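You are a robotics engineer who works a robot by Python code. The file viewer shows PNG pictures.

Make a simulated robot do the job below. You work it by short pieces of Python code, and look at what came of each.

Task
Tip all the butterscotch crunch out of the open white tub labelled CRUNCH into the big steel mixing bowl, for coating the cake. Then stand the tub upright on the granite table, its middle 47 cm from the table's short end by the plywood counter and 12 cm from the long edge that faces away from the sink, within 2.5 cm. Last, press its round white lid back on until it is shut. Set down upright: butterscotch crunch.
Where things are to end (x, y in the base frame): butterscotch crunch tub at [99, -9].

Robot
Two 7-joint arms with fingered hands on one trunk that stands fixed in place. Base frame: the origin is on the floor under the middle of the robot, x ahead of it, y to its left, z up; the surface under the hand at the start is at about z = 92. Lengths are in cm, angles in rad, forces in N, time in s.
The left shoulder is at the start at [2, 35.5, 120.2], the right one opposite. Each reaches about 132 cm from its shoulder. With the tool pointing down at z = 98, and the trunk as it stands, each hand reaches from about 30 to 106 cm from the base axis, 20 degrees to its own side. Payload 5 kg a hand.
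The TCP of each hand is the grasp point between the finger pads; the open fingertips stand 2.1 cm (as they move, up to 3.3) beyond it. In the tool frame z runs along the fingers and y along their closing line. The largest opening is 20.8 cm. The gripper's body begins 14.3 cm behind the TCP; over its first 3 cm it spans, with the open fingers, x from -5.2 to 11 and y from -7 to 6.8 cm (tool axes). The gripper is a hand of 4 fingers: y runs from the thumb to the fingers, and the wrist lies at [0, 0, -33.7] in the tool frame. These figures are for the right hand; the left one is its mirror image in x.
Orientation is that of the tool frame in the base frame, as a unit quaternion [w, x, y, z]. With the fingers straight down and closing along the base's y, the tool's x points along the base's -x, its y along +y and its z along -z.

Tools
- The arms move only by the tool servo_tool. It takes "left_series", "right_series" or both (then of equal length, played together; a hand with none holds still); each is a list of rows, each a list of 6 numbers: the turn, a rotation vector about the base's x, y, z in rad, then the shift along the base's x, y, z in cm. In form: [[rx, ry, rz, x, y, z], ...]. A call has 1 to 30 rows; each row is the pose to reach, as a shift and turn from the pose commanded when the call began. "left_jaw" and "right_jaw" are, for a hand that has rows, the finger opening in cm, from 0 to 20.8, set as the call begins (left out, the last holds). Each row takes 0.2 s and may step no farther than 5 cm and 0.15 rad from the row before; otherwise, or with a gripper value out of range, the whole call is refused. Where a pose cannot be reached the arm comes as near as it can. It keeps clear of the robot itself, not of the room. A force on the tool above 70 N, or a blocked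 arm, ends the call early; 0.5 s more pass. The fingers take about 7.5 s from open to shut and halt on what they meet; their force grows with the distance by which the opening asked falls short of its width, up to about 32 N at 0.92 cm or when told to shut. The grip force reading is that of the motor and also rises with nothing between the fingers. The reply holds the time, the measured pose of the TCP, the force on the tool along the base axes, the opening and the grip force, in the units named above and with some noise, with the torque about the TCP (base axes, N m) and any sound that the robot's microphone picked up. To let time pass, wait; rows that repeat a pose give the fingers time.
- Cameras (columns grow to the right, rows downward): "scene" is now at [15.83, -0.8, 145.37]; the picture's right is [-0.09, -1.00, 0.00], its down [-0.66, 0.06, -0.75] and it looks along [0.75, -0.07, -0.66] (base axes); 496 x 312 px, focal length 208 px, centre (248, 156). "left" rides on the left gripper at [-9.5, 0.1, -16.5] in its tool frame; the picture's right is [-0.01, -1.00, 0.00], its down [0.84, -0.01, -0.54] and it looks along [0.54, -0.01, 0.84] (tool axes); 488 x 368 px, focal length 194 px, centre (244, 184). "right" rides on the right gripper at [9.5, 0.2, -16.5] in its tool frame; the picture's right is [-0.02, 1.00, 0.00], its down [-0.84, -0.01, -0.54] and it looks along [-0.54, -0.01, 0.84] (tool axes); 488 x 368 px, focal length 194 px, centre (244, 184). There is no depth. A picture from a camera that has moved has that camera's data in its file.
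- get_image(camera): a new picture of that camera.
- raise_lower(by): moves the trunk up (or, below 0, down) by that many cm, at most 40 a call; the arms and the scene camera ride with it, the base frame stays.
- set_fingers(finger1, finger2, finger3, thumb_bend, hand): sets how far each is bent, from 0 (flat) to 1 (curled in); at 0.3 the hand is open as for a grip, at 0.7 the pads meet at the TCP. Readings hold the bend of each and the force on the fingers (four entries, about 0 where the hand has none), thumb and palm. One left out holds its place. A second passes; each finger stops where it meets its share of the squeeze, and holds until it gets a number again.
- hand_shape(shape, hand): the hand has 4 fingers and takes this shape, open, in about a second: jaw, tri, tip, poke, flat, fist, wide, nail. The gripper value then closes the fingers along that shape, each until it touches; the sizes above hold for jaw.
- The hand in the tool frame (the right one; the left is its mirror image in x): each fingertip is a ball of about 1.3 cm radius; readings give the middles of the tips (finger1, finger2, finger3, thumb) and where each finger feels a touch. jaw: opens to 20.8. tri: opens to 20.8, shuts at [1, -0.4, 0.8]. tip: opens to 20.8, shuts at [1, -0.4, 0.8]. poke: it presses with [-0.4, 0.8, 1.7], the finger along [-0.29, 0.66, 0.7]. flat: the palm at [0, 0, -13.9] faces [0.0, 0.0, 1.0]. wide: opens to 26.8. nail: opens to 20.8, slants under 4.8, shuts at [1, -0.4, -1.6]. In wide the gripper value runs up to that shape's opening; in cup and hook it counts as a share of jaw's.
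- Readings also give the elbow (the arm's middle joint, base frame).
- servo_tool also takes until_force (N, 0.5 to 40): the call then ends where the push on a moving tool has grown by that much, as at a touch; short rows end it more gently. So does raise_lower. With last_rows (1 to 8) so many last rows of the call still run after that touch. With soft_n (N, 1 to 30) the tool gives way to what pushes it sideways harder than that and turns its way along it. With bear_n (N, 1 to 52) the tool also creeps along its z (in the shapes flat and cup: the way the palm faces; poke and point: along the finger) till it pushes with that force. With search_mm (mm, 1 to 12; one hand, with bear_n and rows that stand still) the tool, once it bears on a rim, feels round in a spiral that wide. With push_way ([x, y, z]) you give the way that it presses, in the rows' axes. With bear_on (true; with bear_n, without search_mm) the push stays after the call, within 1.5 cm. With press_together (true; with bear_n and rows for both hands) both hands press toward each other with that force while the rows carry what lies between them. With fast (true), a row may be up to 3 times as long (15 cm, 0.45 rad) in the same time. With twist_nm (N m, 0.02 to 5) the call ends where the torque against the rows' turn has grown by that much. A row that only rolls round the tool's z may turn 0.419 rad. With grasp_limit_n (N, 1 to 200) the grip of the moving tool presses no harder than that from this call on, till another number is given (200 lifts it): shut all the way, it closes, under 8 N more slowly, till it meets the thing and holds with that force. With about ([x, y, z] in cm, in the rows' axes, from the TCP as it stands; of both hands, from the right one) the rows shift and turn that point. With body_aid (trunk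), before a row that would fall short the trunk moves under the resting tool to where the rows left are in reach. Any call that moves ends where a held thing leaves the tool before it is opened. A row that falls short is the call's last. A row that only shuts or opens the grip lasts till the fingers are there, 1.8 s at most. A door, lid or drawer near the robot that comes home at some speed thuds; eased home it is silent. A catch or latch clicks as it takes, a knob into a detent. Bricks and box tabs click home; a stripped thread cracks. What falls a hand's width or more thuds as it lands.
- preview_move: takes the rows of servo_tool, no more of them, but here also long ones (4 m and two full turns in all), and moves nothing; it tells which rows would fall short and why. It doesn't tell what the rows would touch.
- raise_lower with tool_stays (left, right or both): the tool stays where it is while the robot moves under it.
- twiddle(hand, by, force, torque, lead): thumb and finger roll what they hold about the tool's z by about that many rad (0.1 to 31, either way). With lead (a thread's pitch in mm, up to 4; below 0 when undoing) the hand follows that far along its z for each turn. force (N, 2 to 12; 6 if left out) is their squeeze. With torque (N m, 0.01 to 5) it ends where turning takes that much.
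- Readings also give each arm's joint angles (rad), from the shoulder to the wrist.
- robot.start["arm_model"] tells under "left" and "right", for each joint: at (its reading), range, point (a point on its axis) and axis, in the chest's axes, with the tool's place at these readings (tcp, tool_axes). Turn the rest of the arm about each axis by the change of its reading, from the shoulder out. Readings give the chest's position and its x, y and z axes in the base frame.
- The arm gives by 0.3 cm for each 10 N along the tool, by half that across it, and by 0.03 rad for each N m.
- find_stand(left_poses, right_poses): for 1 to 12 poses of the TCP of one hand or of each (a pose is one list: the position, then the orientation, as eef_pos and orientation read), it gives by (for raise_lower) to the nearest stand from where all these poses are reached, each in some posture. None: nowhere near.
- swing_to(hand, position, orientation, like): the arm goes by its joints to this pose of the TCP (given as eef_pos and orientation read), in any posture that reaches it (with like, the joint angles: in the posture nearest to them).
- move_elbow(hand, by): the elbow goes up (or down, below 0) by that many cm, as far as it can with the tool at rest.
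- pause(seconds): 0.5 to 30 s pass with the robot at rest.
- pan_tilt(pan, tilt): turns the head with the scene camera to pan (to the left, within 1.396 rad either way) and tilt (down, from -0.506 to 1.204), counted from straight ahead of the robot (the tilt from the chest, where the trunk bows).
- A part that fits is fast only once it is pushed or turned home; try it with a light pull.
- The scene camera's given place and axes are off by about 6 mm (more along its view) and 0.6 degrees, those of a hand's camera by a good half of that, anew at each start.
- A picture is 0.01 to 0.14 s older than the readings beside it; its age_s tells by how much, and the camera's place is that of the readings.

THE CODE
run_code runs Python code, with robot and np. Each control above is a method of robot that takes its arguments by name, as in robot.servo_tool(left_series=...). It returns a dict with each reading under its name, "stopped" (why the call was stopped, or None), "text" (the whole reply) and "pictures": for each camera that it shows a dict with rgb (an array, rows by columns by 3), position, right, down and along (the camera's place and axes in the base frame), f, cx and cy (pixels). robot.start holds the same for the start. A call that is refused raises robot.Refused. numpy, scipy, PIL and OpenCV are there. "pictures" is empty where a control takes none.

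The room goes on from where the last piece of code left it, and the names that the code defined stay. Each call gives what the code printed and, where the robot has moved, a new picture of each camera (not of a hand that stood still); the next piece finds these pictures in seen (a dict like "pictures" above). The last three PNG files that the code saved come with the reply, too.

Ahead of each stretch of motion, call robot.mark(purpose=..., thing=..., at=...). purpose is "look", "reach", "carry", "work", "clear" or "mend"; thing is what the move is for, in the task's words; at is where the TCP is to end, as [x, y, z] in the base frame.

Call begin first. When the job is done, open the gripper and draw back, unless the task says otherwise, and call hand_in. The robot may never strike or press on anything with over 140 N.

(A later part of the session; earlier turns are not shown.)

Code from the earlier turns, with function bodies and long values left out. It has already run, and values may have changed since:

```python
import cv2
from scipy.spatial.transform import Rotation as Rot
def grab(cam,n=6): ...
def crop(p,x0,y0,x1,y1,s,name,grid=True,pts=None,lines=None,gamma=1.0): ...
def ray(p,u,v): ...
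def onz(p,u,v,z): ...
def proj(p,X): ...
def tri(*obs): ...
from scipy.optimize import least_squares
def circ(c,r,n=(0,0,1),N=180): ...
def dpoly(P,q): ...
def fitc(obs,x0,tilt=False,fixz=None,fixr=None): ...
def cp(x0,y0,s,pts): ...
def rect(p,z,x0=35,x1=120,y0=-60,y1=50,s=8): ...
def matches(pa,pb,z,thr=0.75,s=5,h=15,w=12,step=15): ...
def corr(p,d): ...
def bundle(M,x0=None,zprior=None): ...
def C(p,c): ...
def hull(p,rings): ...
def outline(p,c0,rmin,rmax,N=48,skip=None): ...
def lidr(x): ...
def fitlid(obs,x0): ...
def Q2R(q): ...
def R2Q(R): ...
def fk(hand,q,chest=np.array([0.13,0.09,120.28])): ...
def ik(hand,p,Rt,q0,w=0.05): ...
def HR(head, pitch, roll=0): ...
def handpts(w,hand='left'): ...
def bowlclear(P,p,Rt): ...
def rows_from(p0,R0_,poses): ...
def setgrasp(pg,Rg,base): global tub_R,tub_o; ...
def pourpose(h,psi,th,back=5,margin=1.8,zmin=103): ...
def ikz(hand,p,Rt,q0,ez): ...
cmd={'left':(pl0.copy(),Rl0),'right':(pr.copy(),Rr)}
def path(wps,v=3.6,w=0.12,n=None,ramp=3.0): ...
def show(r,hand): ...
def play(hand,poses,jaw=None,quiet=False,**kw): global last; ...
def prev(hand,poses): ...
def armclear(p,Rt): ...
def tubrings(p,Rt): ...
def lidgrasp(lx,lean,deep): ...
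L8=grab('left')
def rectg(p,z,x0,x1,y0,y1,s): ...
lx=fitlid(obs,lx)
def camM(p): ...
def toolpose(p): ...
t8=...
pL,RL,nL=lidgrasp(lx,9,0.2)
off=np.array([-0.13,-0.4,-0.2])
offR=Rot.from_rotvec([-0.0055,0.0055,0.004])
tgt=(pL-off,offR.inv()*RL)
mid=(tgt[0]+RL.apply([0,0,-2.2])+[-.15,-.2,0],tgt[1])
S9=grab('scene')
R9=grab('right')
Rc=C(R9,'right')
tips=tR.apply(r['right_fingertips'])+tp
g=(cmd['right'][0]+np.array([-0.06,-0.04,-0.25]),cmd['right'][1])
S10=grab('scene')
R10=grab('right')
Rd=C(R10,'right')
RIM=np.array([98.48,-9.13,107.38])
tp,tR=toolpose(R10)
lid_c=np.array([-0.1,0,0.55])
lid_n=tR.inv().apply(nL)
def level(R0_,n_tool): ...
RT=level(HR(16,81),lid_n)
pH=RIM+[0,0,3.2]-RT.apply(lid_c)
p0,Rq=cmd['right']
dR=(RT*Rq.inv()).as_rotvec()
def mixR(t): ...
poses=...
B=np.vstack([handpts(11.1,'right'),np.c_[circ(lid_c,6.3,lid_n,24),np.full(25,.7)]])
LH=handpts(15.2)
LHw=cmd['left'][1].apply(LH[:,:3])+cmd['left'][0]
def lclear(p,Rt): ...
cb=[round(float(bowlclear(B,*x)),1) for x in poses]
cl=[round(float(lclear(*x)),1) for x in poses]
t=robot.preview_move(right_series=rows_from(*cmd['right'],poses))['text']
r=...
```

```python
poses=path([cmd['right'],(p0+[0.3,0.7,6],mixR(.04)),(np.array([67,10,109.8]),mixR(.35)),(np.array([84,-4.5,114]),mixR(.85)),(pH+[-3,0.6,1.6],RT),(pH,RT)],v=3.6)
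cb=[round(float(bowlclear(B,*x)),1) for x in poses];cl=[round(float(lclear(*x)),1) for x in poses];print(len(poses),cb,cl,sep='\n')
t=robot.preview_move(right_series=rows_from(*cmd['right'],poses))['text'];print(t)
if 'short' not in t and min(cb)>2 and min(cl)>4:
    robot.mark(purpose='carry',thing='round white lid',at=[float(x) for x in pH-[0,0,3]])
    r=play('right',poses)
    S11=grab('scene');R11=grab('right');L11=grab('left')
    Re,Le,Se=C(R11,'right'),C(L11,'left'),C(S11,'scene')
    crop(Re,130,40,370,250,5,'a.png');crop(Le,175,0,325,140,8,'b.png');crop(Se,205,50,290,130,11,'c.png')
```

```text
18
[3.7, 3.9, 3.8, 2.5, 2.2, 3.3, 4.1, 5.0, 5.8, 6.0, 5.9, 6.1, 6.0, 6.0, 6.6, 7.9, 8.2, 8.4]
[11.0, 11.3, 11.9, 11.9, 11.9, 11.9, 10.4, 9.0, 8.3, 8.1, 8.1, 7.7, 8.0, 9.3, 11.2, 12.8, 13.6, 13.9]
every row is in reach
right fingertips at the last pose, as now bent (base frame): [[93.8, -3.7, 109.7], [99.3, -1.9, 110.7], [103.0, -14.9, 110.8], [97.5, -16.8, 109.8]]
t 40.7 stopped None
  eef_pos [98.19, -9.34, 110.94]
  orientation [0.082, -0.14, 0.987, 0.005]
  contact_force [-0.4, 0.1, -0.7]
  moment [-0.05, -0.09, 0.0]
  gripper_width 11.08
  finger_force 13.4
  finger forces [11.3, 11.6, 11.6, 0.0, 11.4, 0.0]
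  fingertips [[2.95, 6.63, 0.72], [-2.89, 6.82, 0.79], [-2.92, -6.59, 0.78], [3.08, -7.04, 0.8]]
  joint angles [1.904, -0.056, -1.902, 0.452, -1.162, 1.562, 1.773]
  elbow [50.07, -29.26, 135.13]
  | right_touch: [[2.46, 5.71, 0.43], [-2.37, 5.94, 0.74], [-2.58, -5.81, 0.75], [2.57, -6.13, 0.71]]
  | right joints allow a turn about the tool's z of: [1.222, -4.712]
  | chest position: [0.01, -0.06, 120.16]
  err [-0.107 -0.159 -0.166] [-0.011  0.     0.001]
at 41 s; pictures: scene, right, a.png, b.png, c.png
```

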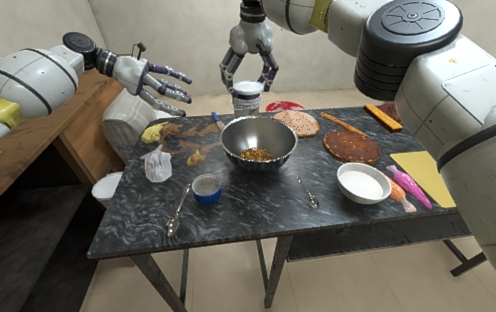

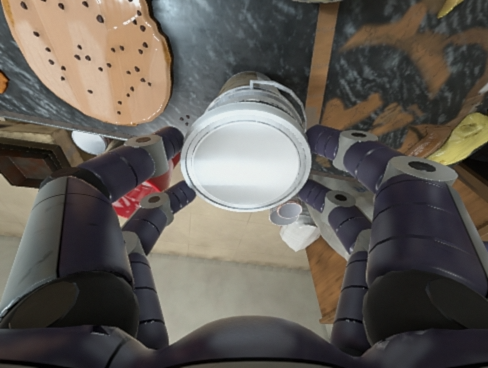

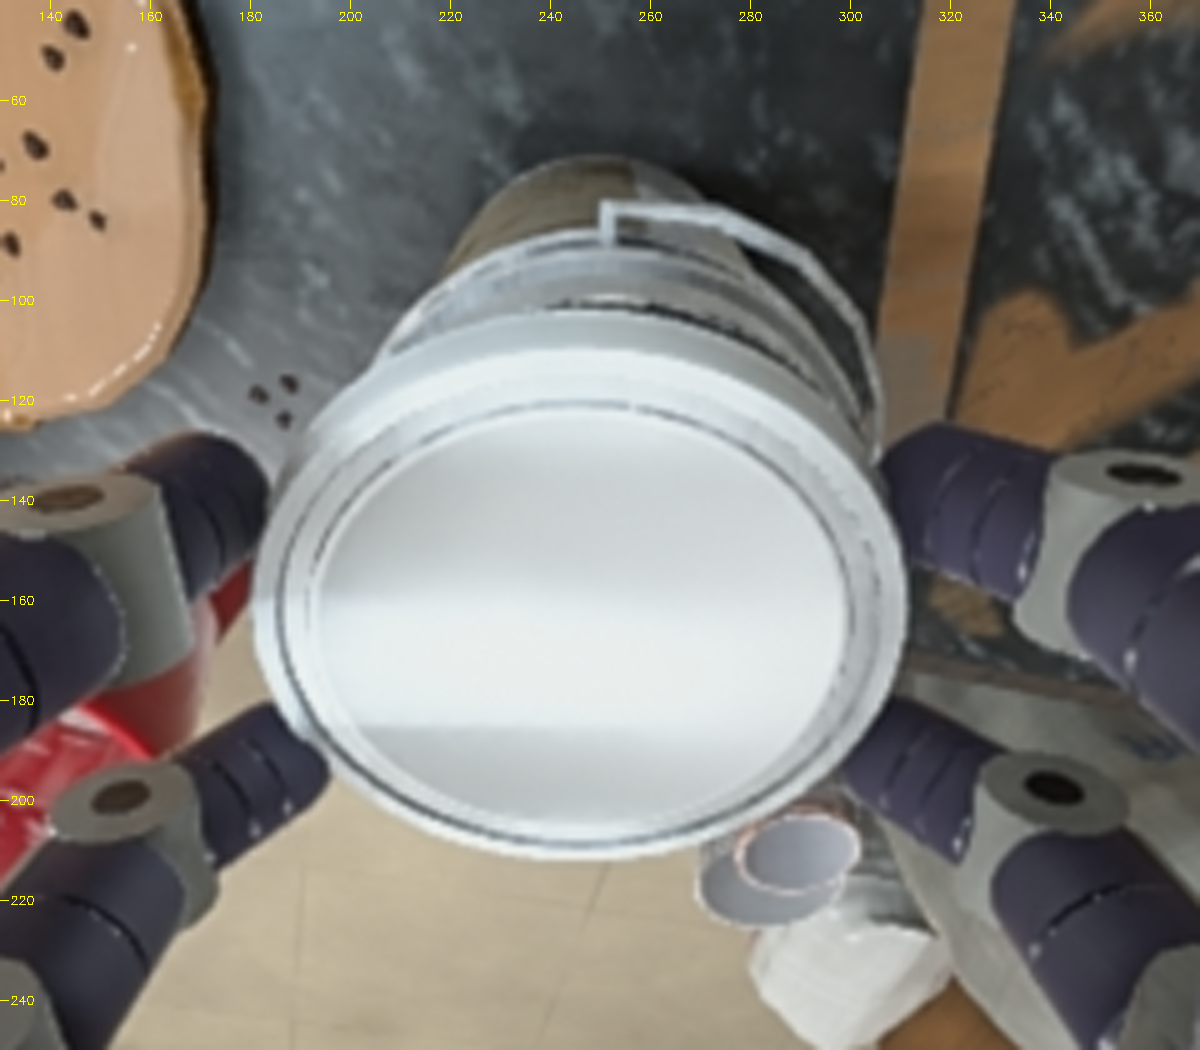

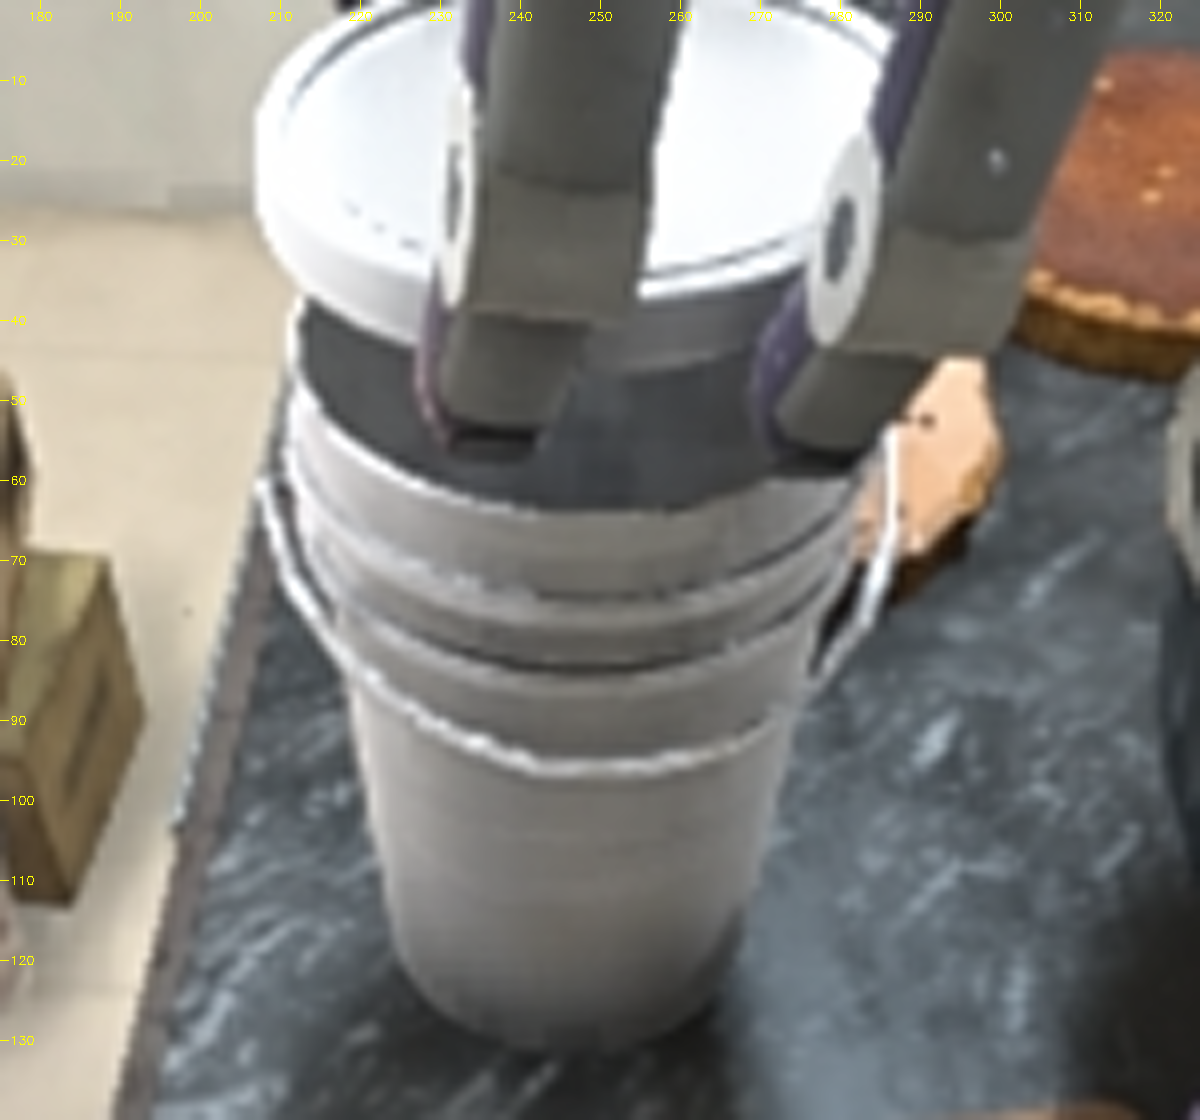

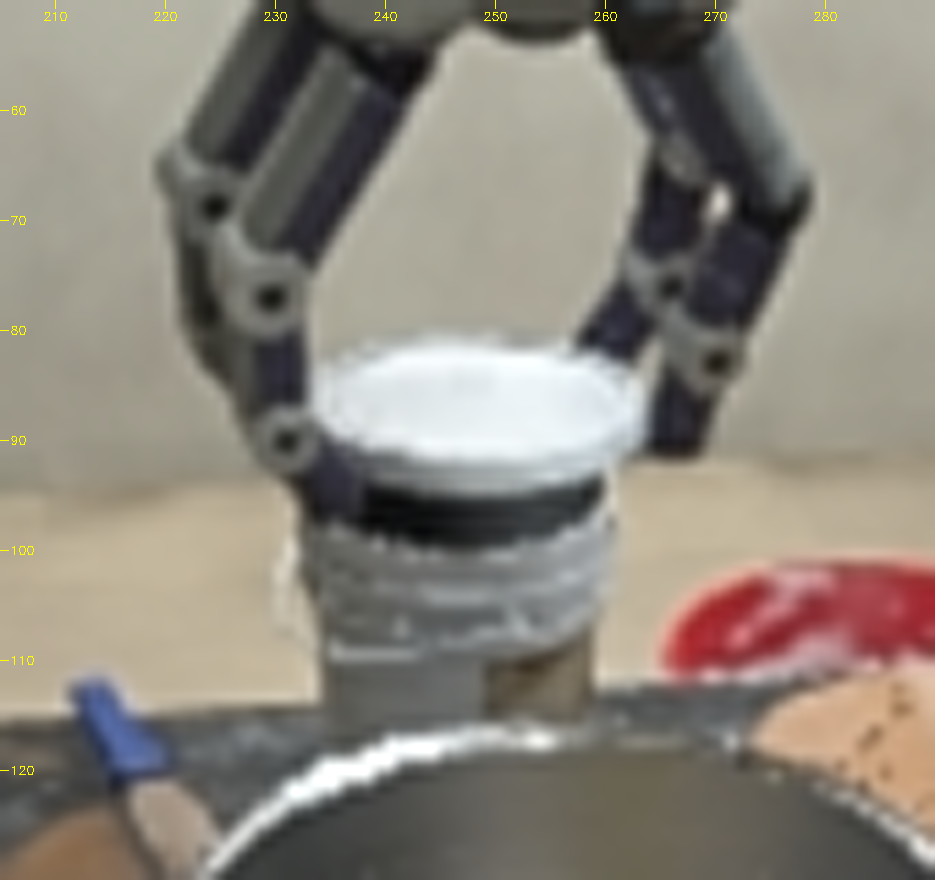

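```python
def snap(p,pts,ring,sign=None,w=1.3):
    g=cv2.cvtColor(p['rgb'],cv2.COLOR_RGB2GRAY).astype(np.float32);P=proj(p,ring);out=[];c=P.mean(0)
    for q in pts:
        i=np.argmin(np.linalg.norm(P[:-1]-q,axis=1));t=P[i+1]-P[i];t/=np.linalg.norm(t);n=np.array([-t[1],t[0]])
        if n@(q-c)<0:n=-n
        d=np.arange(-w-.3,w+.31,.1);X=q[None,None]+d[None,:,None]*n+np.linspace(-1.5,1.5,7)[:,None,None]*t-0.5
        s=cv2.remap(g,X[...,0].astype(np.float32),X[...,1].astype(np.float32),cv2.INTER_CUBIC).mean(0)
        gr=s[6:]-s[:-6];gr=abs(gr) if sign is None else sign*gr
        out.append(q+n*d[3:-3][np.argmax(gr)])
    return np.array(out)
names=['tx','ty','tz','tr','br','rz','rr','lx','ly','lz','nx','ny','rt','rb','h']
x0=np.array([98.48,-9.13,107.38,5.95,5.02,104.3,6.0,98.35,-9.3,110.5,0,0,6.3,6.3,1.3])
def model(x):
    n=np.array([x[10],x[11],1]);n/=np.linalg.norm(n)
    return dict(rim=circ(x[:3],x[3],N=120),base=circ([x[0],x[1],92],x[4],N=120),rib=circ([x[0],x[1],x[5]],x[6],N=120),top=circ(x[7:10]+n*x[14]/2,x[12],n,120),bot=circ(x[7:10]-n*x[14]/2,x[13],n,120))
m0=model(x0);a_=lambda q:cp(130,40,5,q);b_=lambda q:cp(175,0,8,q);c_=lambda q:cp(205,50,11,q)
cams=[Re,Le,Se]
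O=[(0,'top',a_([(590,348),(500,357),(690,359),(420,385),(770,393),(253,610),(268,690),(350,790),(440,838),(520,857),(590,861),(660,853),(740,826),(820,770),(885,690),(907,610),(897,530)]),-1),
(0,'bot',a_([(590,310),(660,313),(730,330),(790,362),(360,385),(320,425),(850,420)]),-1),
(0,'rib',a_([(400,322),(440,282),(490,250),(560,230),(660,234),(770,290),(820,345)]),None),
(0,'base',a_([(500,192),(545,163),(595,153),(645,165),(690,192)]),-1),
(1,'top',b_([(650,298),(700,293),(770,277),(256,150),(275,70),(320,15),(870,22)]),-1),
(1,'bot',b_([(630,373),(690,366),(740,355),(400,345),(350,324),(280,270)]),-1),
(1,'base',b_([(430,985),(490,1030),(660,1035),(720,985)]),None),
(1,'rib',b_([(460,655),(520,672),(590,678),(660,671),(720,650)]),1),
(2,'top',c_([(360,357),(450,340),(540,345),(643,405)]),-1),
(2,'bot',c_([(400,491),(460,495),(520,492),(580,477)]),-1),
(2,'rim',c_([(380,536),(430,546),(480,548),(540,541),(585,522)]),1)]
O=[(c,k,snap(cams[c],q,m0[k],sg,w=1.0)) for c,k,q,sg in O]
# the rim as the same left camera saw it before the lid came, moved by the small shift between the two pictures
ga=lambda p:cv2.cvtColor(p['rgb'],cv2.COLOR_RGB2GRAY).astype(np.float32)[95:185,165:320]
sh,_=cv2.phaseCorrelate(ga(L8),ga(L11));print('shift',sh)
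O.append((1,'rim',t8+np.array(sh)))
def sd(P,q):
    d=dpoly(P,q);ins=np.array([cv2.pointPolygonTest(P.astype(np.float32),(float(u),float(v)),False) for u,v in q]);return -d*ins
def ff(x):
    m=model(x);cs=[corr(cams[i],x[15+6*i:21+6*i]) for i in range(3)]
    res=[sd(proj(cs[c],m[k]),q)/(0.8 if k=='rib' else 0.35) for c,k,q in O]
    return np.concatenate(res+[x[15:]/np.array(([.003]*3+[.1]*3)*3),[(x[2]-107.38)/.1,(x[3]-5.95)/.05,(x[4]-5.02)/.05,(x[5]-104.3)/.3,(x[6]-6)/.1,(x[12]-x[13])/.08,(x[13]-6.3)/.05]])
s=least_squares(ff,np.r_[x0,np.zeros(18)],loss='soft_l1',diff_step=None,x_scale=np.r_[[.1]*10,.01,.01,[.1]*3,([.003]*3+[.1]*3)*3])
cov=np.linalg.inv(s.jac.T@s.jac);print(dict(zip(names,np.round(s.x[:15],3).tolist())));print(np.sqrt(np.diag(cov))[:15],np.sqrt(np.mean(s.fun**2)));print(s.x[15:].reshape(3,6))
print('lid - rim',s.x[7:10]-s.x[:3],[np.sqrt(cov[i,i]+cov[7+i,7+i]-2*cov[i,7+i]) for i in range(3)])
fx=s.x;m=model(fx);cs=[corr(cams[i],fx[15+6*i:21+6*i]) for i in range(3)]
crop(cs[0],165,60,325,225,6,'a.png',lines=[proj(cs[0],v) for v in m.values()],pts=np.vstack([q for c,k,q in O if c==0]));crop(cs[1],195,0,305,140,8,'b.png',lines=[proj(cs[1],v) for v in m.values()],pts=np.vstack([q for c,k,q in O if c==1]));crop(cs[2],220,70,280,125,14,'c.png',lines=[proj(cs[2],v) for v in m.values()])
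```

```text
shift (-0.013283577622729581, 0.1270537529707454)
{'tx': 98.473, 'ty': -8.963, 'tz': 107.337, 'tr': 5.984, 'br': 4.983, 'rz': 104.263, 'rr': 6.111, 'lx': 98.463, 'ly': -9.469, 'lz': 110.366, 'nx': 0.031, 'ny': 0.019, 'rt': 6.176, 'rb': 6.348, 'h': 1.024}
[0.143 0.118 0.071 0.031 0.05  0.1   0.059 0.14  0.105 0.078 0.004 0.005 0.033 0.038 0.041] 1.2560147761354945
[[-0.001 -0.     0.    -0.011 -0.246  0.195]
 [-0.004 -0.001 -0.    -0.018 -0.046 -0.049]
 [ 0.002 -0.003 -0.001 -0.029  0.001 -0.022]]
lid - rim [-0.01  -0.506  3.03 ] [np.float64(0.040136161074177654), np.float64(0.047949661447865714), np.float64(0.043731767531769834)]
at 41 s; pictures: a.png, b.png, c.png
```

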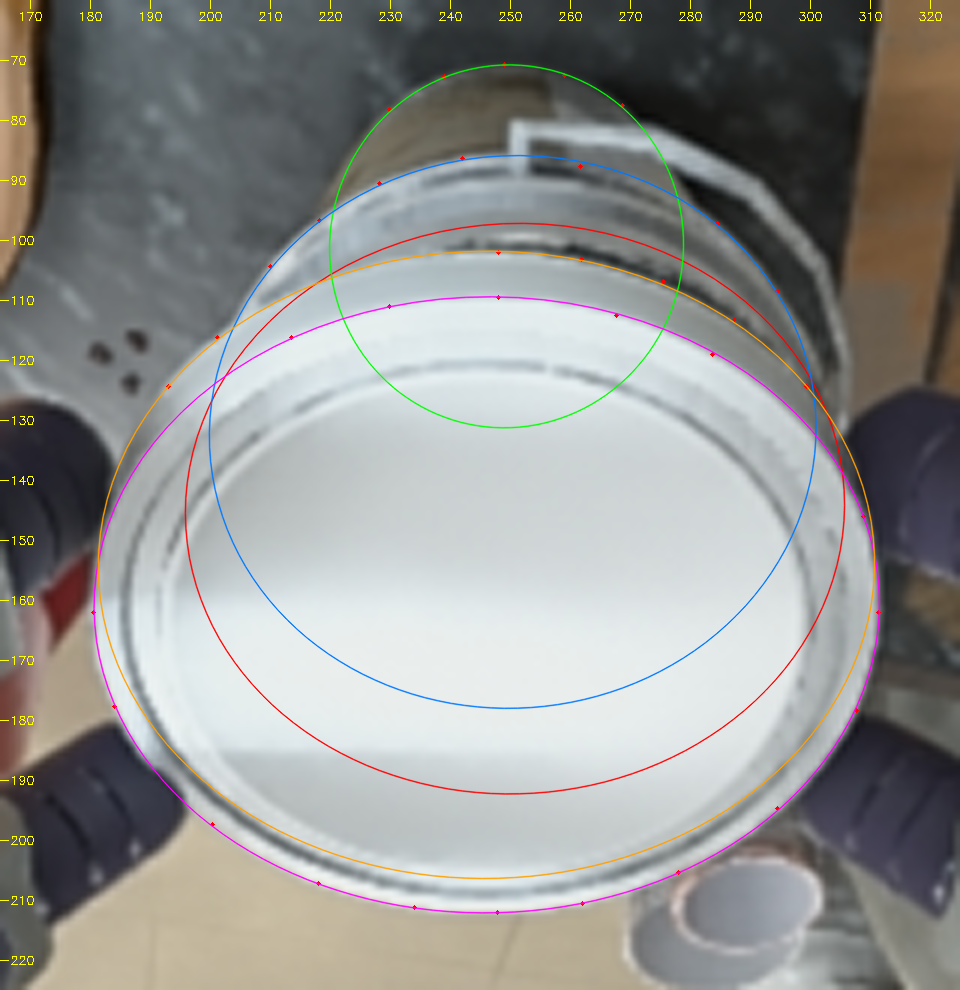

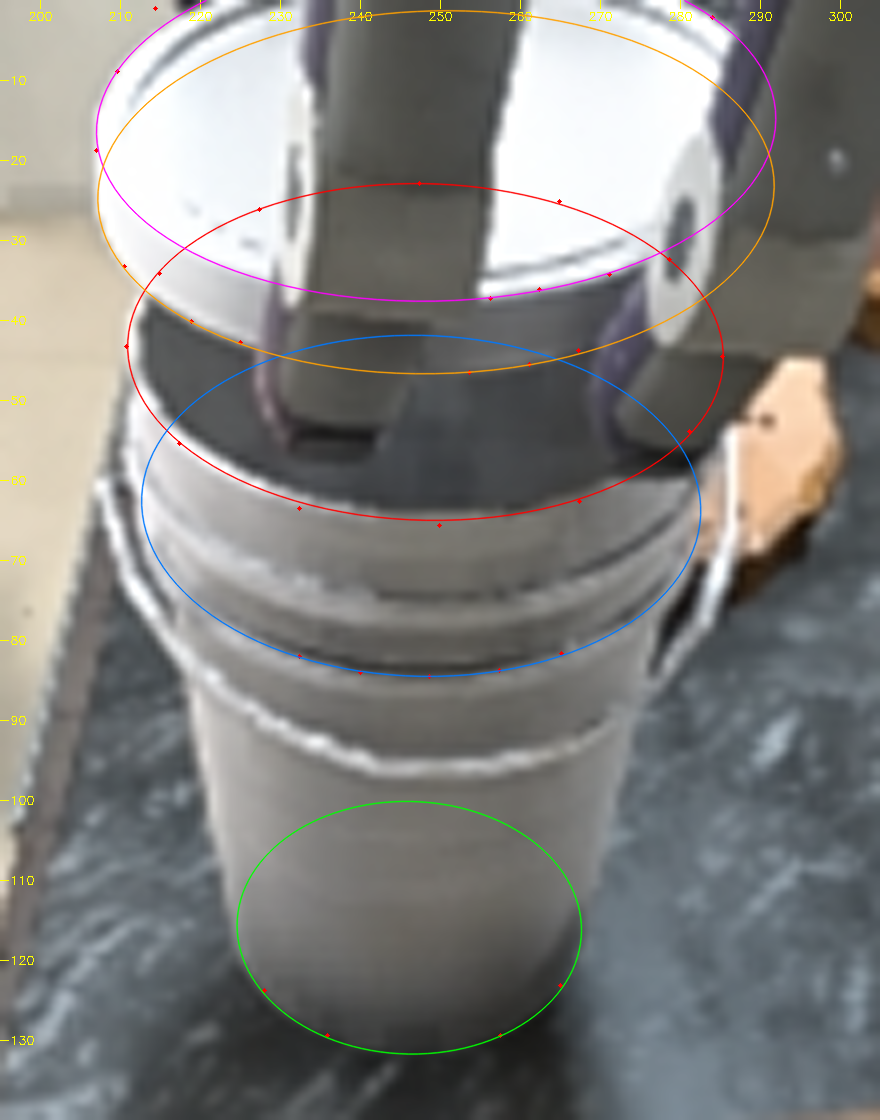

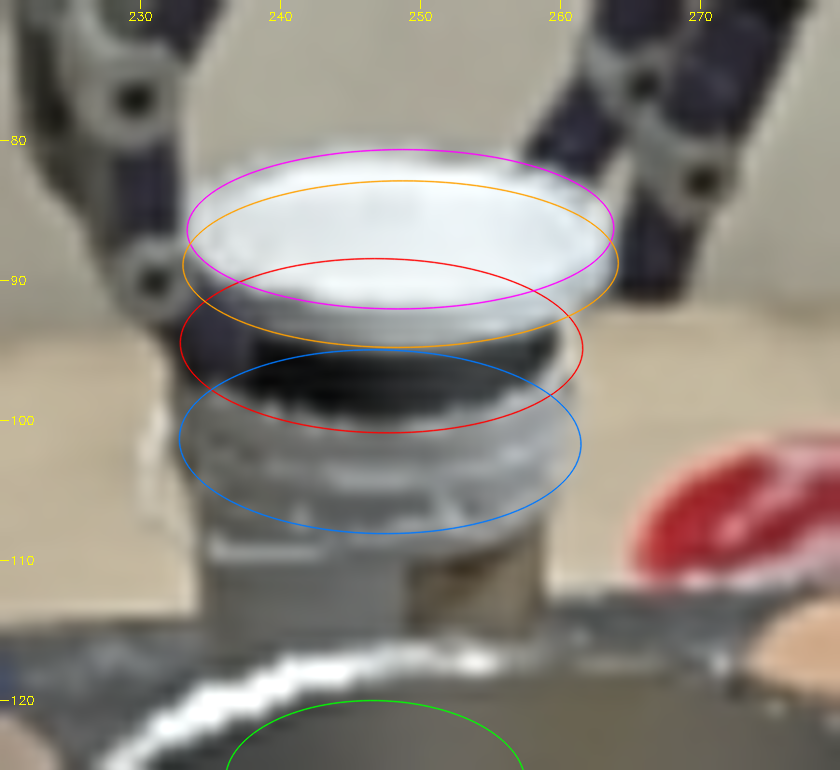

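```python
def adjust(dp,rv):
    p0,Rq=cmd['right'];R1_=Rot.from_rotvec(rv)*Rq;return (p0+np.array(dp)+Rq.apply(lid_c)-R1_.apply(lid_c),R1_)
dp=np.array([0.0,0.42,-2.15]);rv=np.array([0.016,-0.028,0])
r=play('right',[adjust(dp*np.array([a,a,b]),rv*a) for a,b in[(.5,.3),(.9,.72),(1,1)]])
S12=grab('scene');R12=grab('right');L12=grab('left')
cams=[C(R12,'right'),C(L12,'left'),C(S12,'scene')]
x1=fx.copy();x1[7:10]+=dp;x1[10:12]=0;m=model(x1);cs=[corr(cams[i],fx[15+6*i:21+6*i]) for i in range(3)]
crop(cs[0],165,60,325,225,6,'a.png',lines=[proj(cs[0],v) for v in m.values()]);crop(cs[1],195,0,305,140,8,'b.png',lines=[proj(cs[1],v) for v in m.values()]);crop(cs[2],220,70,280,125,14,'c.png')
```

```text
t 41.8 stopped None
  eef_pos [98.27, -8.74, 108.9]
  orientation [0.099, -0.138, 0.985, 0.015]
  contact_force [-1.1, 0.3, -1.2]
  moment [0.03, 0.0, -0.02]
  gripper_width 11.08
  finger_force 14.0
  finger forces [11.2, 11.6, 11.5, 0.1, 11.4, 0.0]
  fingertips [[2.95, 6.63, 0.72], [-2.89, 6.82, 0.79], [-2.92, -6.59, 0.78], [3.08, -7.04, 0.8]]
  joint angles [1.906, 0.014, -1.901, 0.609, -1.171, 1.475, 1.854]
  elbow [50.85, -32.5, 135.81]
  | right_touch: [[2.53, 5.69, 0.5], [-2.4, 5.93, 0.66], [-2.62, -5.85, 0.75], [2.62, -6.2, 0.67]]
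  | right joints allow a turn about the tool's z of: [1.222, -4.887]
  | chest position: [0.0, -0.08, 120.16]
  err [-0.012  0.03  -0.049] [-0.002 -0.003 -0.001]
at 42 s; pictures: scene, right, a.png, b.png, c.png
```

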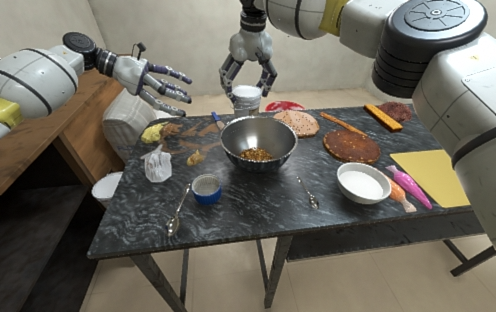

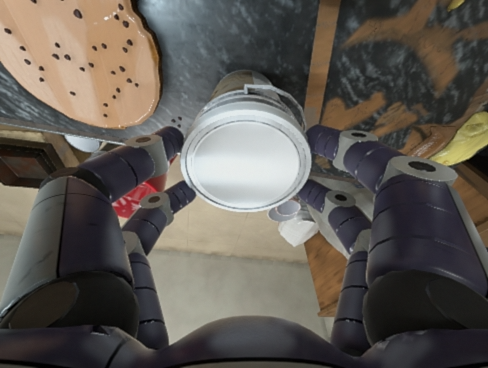

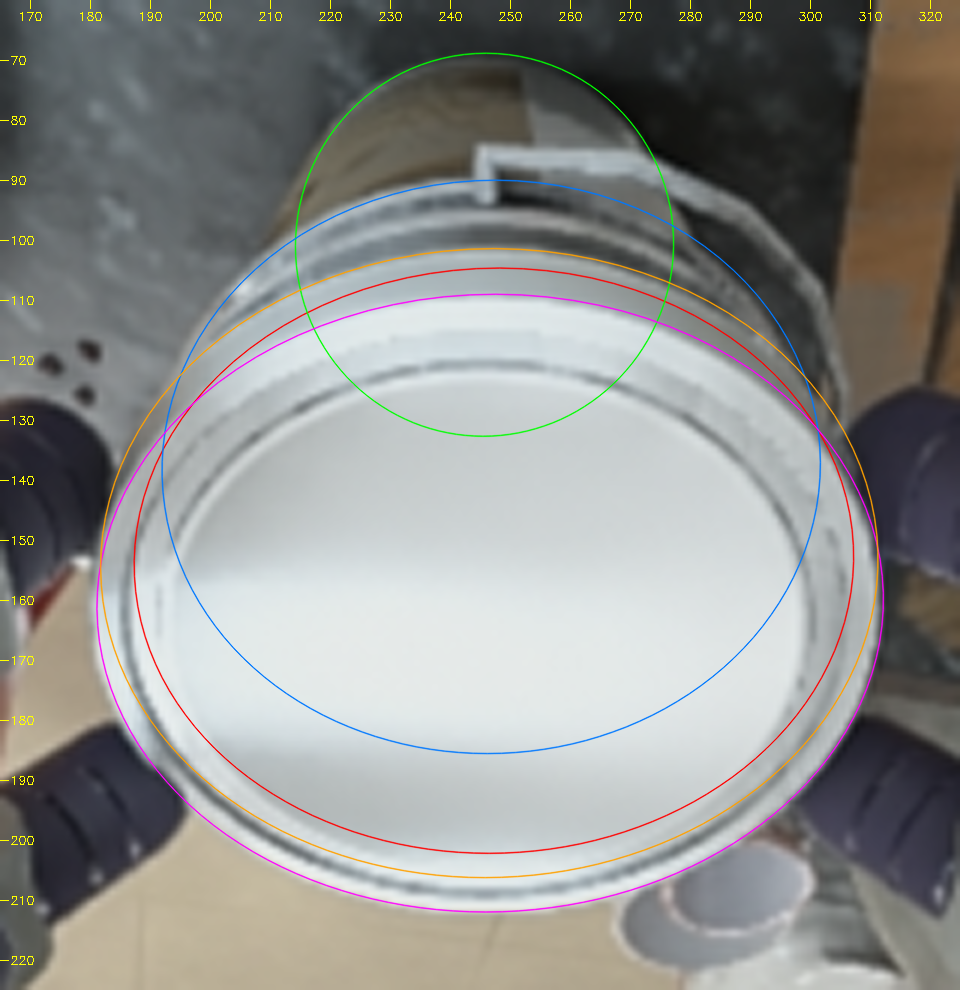

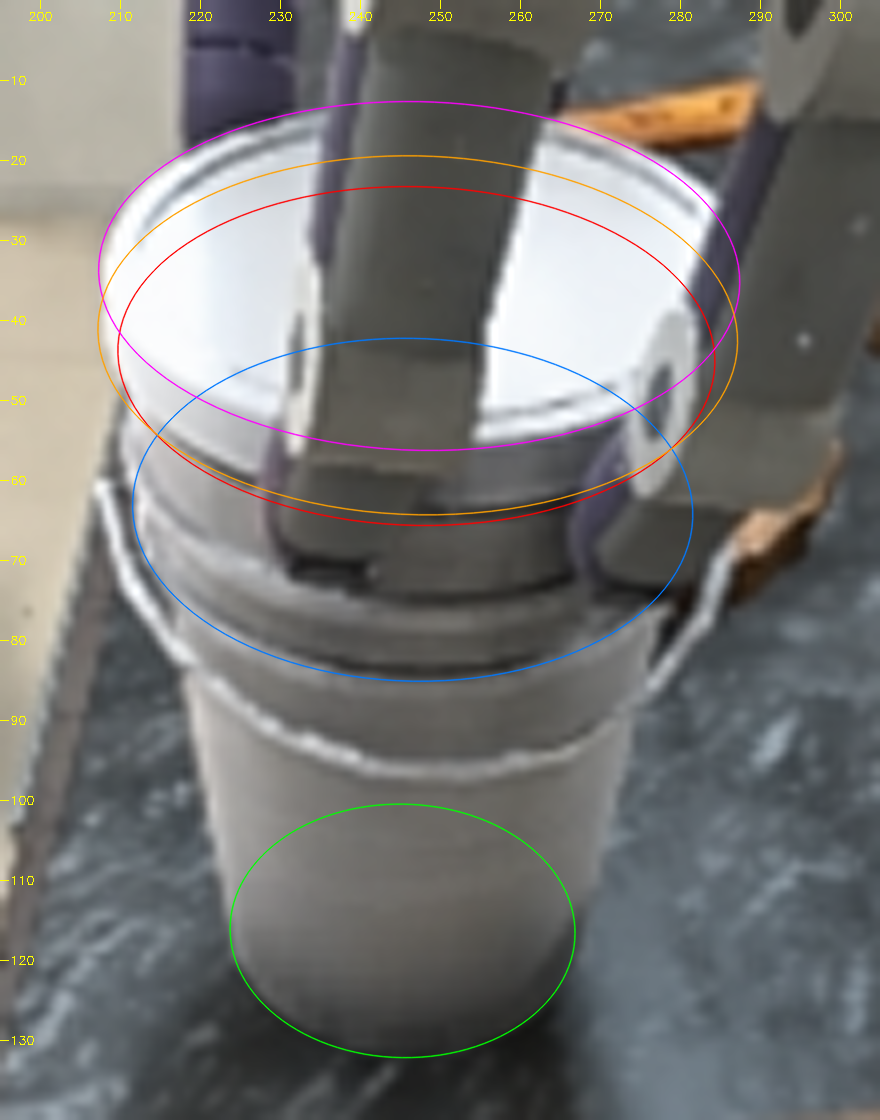

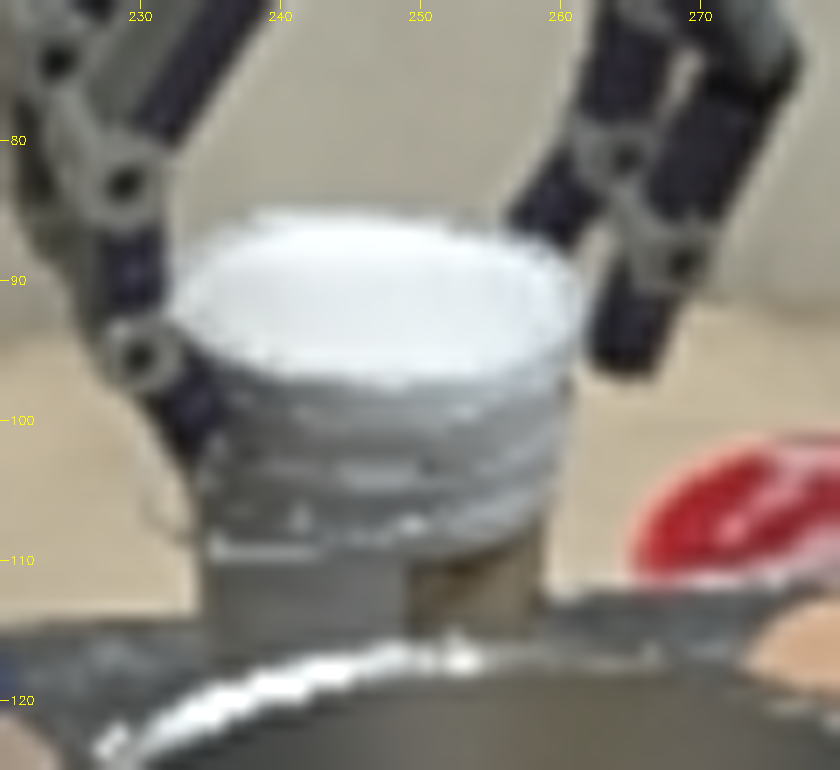

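```python
a_=lambda q:cp(165,60,6,q);b_=lambda q:cp(195,0,8,q);c_=lambda q:cp(220,70,14,q)
O1=O
O=[O1[0],O1[1],O1[6],O1[7],O1[11]]
new=[(0,'rib',a_([(240,287),(300,232),(370,197),(440,181),(560,186),(700,247)]),None),
(0,'base',a_([(350,112),(410,70),(485,53),(560,69),(620,110)]),-1),
(1,'top',b_([(485,443),(540,436),(590,424),(100,270),(125,195),(180,148),(310,112),(560,118),(700,186)]),-1),
(1,'bot',b_([(450,503),(500,501),(550,493),(230,476),(180,449)]),-1),
(2,'top',c_([(220,235),(300,212),(400,211),(480,222),(583,300),(270,372),(380,384),(480,380),(545,358)]),-1)]
O+=[(c,k,snap(cams[c],q,m[k],sg,w=1.0)) for c,k,q,sg in new]+[O1[10]]
def ff2(x):return np.r_[ff(x),(x[12:15]-fx[12:15])/0.04]
s=least_squares(ff2,x1,loss='soft_l1',x_scale=np.r_[[.1]*10,.01,.01,[.1]*3,([.003]*3+[.1]*3)*3])
print(dict(zip(names,np.round(s.x[:15],3).tolist())),np.sqrt(np.mean(s.fun**2)));print('lid - rim',s.x[7:10]-s.x[:3])
f2=s.x;m=model(f2);cs=[corr(cams[i],f2[15+6*i:21+6*i]) for i in range(3)]
crop(cs[1],195,0,305,110,10,'b.png',lines=[proj(cs[1],m[k]) for k in('top','bot')],pts=np.vstack([q for c,k,q in O if c==1 and k in('top','bot')]));crop(cs[1],195,0,305,110,10,'c.png',gamma=.8)
print(toolpose(R12)[0]-toolpose(R11)[0],(toolpose(R12)[1]*toolpose(R11)[1].inv()).as_rotvec())
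```

```text
{'tx': 98.38, 'ty': -9.072, 'tz': 107.349, 'tr': 5.976, 'br': 4.951, 'rz': 104.279, 'rr': 6.117, 'lx': 98.389, 'ly': -9.088, 'lz': 108.242, 'nx': 0.005, 'ny': -0.01, 'rt': 6.186, 'rb': 6.358, 'h': 1.02} 0.8982488487447491
lid - rim [ 0.008 -0.016  0.893]
[ 0.03   0.36  -2.157] [ 0.024 -0.03  -0.002]
at 42 s; pictures: b.png, c.png
```

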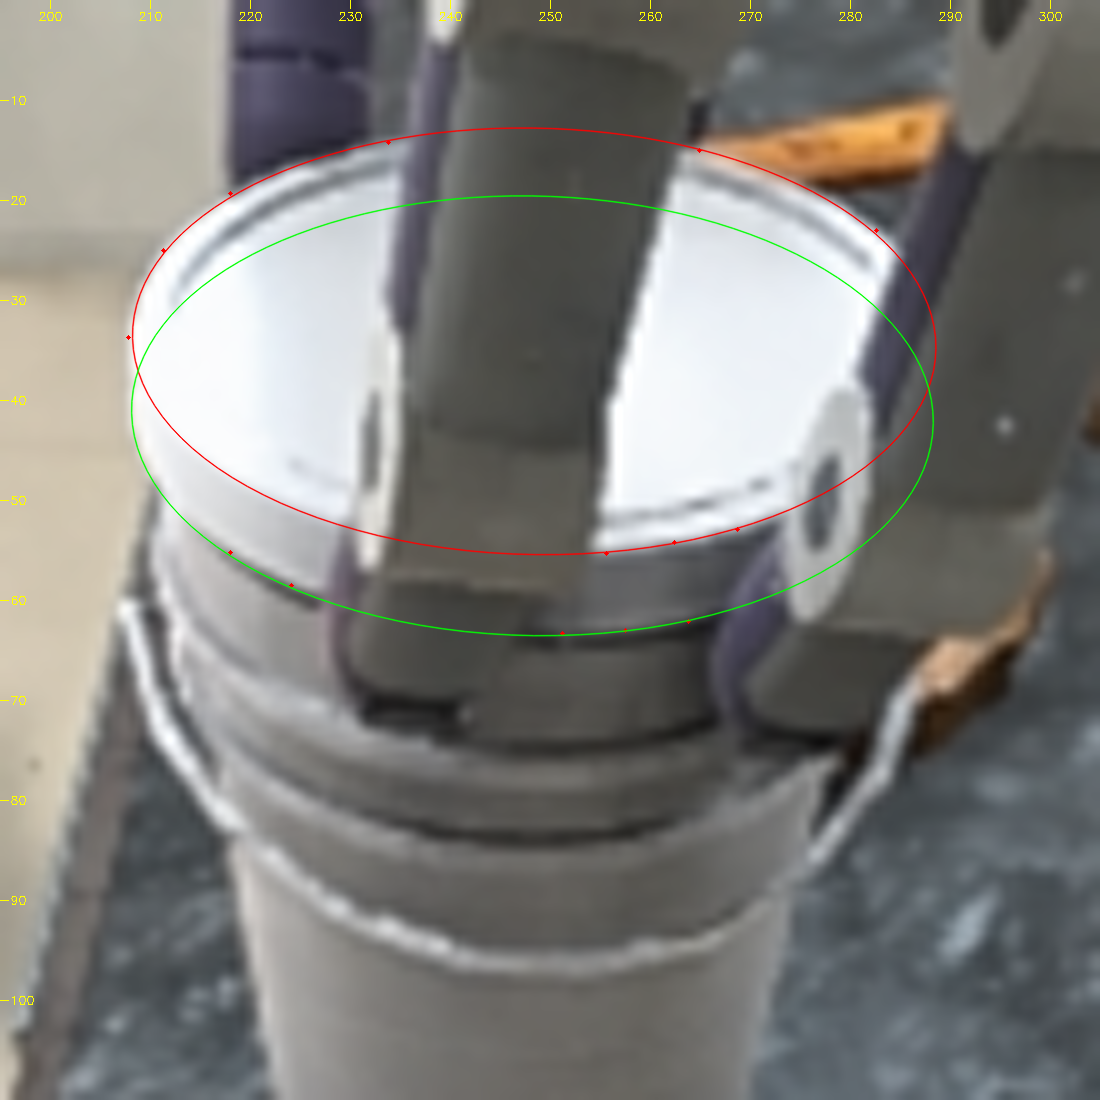

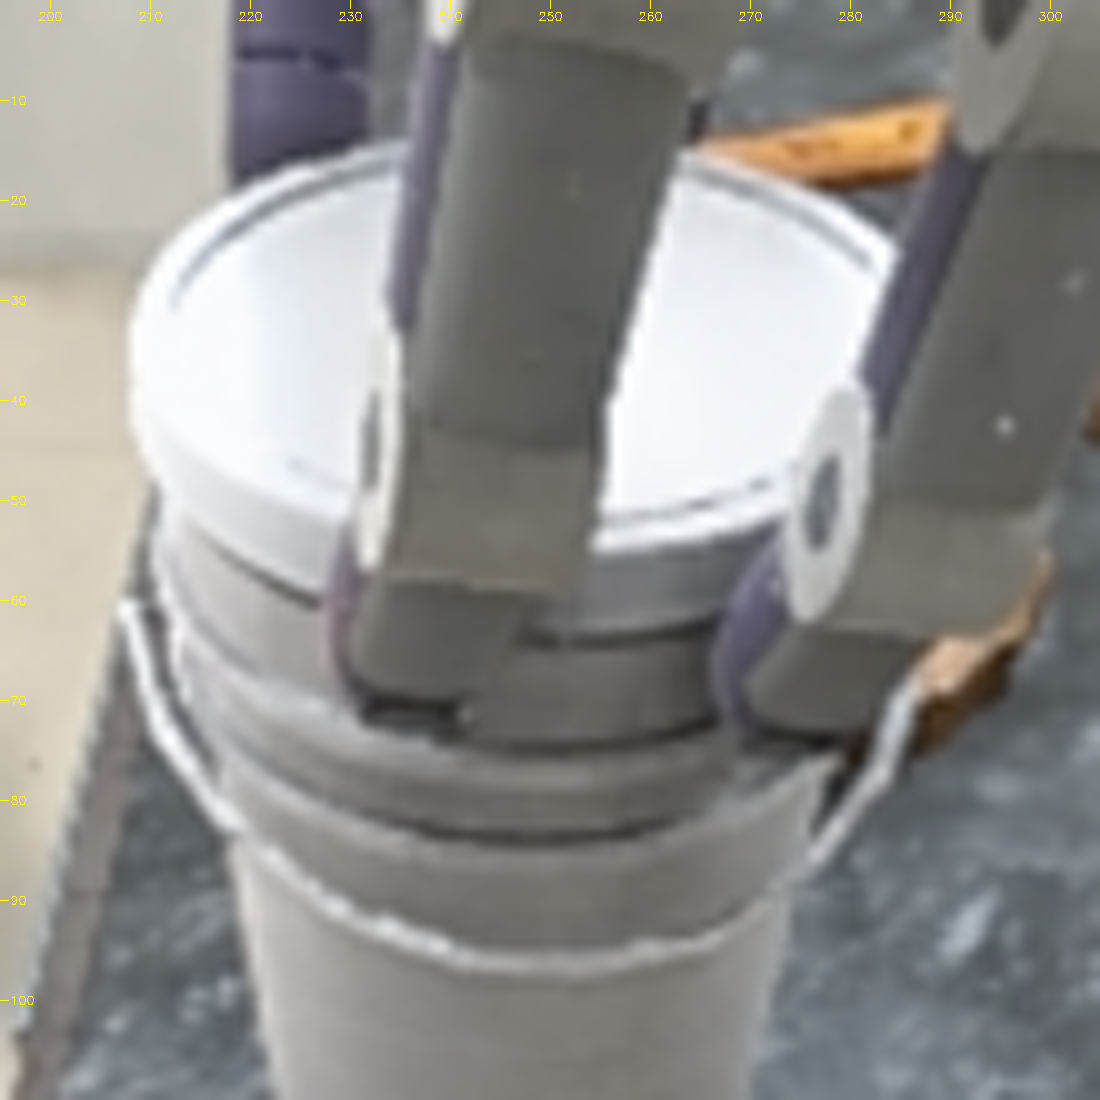

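```python
z_hover=cmd['right'][0].copy();R_hover=cmd['right'][1]
robot.mark(purpose='work',thing='round white lid',at=[float(x) for x in z_hover-[0,0,1.3]])
r=play('right',[adjust([0,0,-0.15*i],np.array([-0.006,-0.003,0])*min(1,i/2)) for i in range(1,14)],until_force=9)
S13=grab('scene');R13=grab('right');L13=grab('left');print('sunk',np.array(r['right_eef_pos'])-z_hover)
crop(R13,165,60,325,225,6,'a.png');crop(L13,195,0,305,110,10,'b.png',gamma=.8);crop(S13,220,70,280,125,14,'c.png')
```

```text
t 44.2 stopped stopped in row 10 (right hand): the force on the tool changed by as much as was asked; the commanded pose now lies on the row's line, as far along as the tool got
  eef_pos [98.32, -8.92, 108.2]
  orientation [0.102, -0.136, 0.985, 0.019]
  contact_force [0.1, 0.2, 3.1]
  moment [0.09, -0.05, 0.0]
  gripper_width 11.05
  finger_force 13.6
  finger forces [11.5, 13.3, 12.8, 0.1, 12.3, 0.0]
  fingertips [[2.95, 6.63, 0.72], [-2.89, 6.82, 0.79], [-2.92, -6.59, 0.78], [3.08, -7.04, 0.8]]
  joint angles [1.904, 0.033, -1.899, 0.642, -1.175, 1.456, 1.869]
  elbow [50.39, -33.69, 135.64]
  | right_touch: [[2.47, 5.7, 0.54], [-2.42, 5.86, 0.67], [-2.57, -5.79, 0.79], [2.66, -6.08, 0.69]]
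  | right joints allow a turn about the tool's z of: [1.222, -4.887]
  | chest position: [-0.03, -0.06, 120.16]
  | stopped in row 10 (right hand): the force on the tool changed by as much as was asked; the commanded pose now lies on the row's line, as far along as the tool got
  err [ 0.039 -0.154  1.201] [ 0.013 -0.004 -0.004]
sunk [ 0.038 -0.15  -0.749]
at 44 s; pictures: scene, right, a.png, b.png, c.png
```

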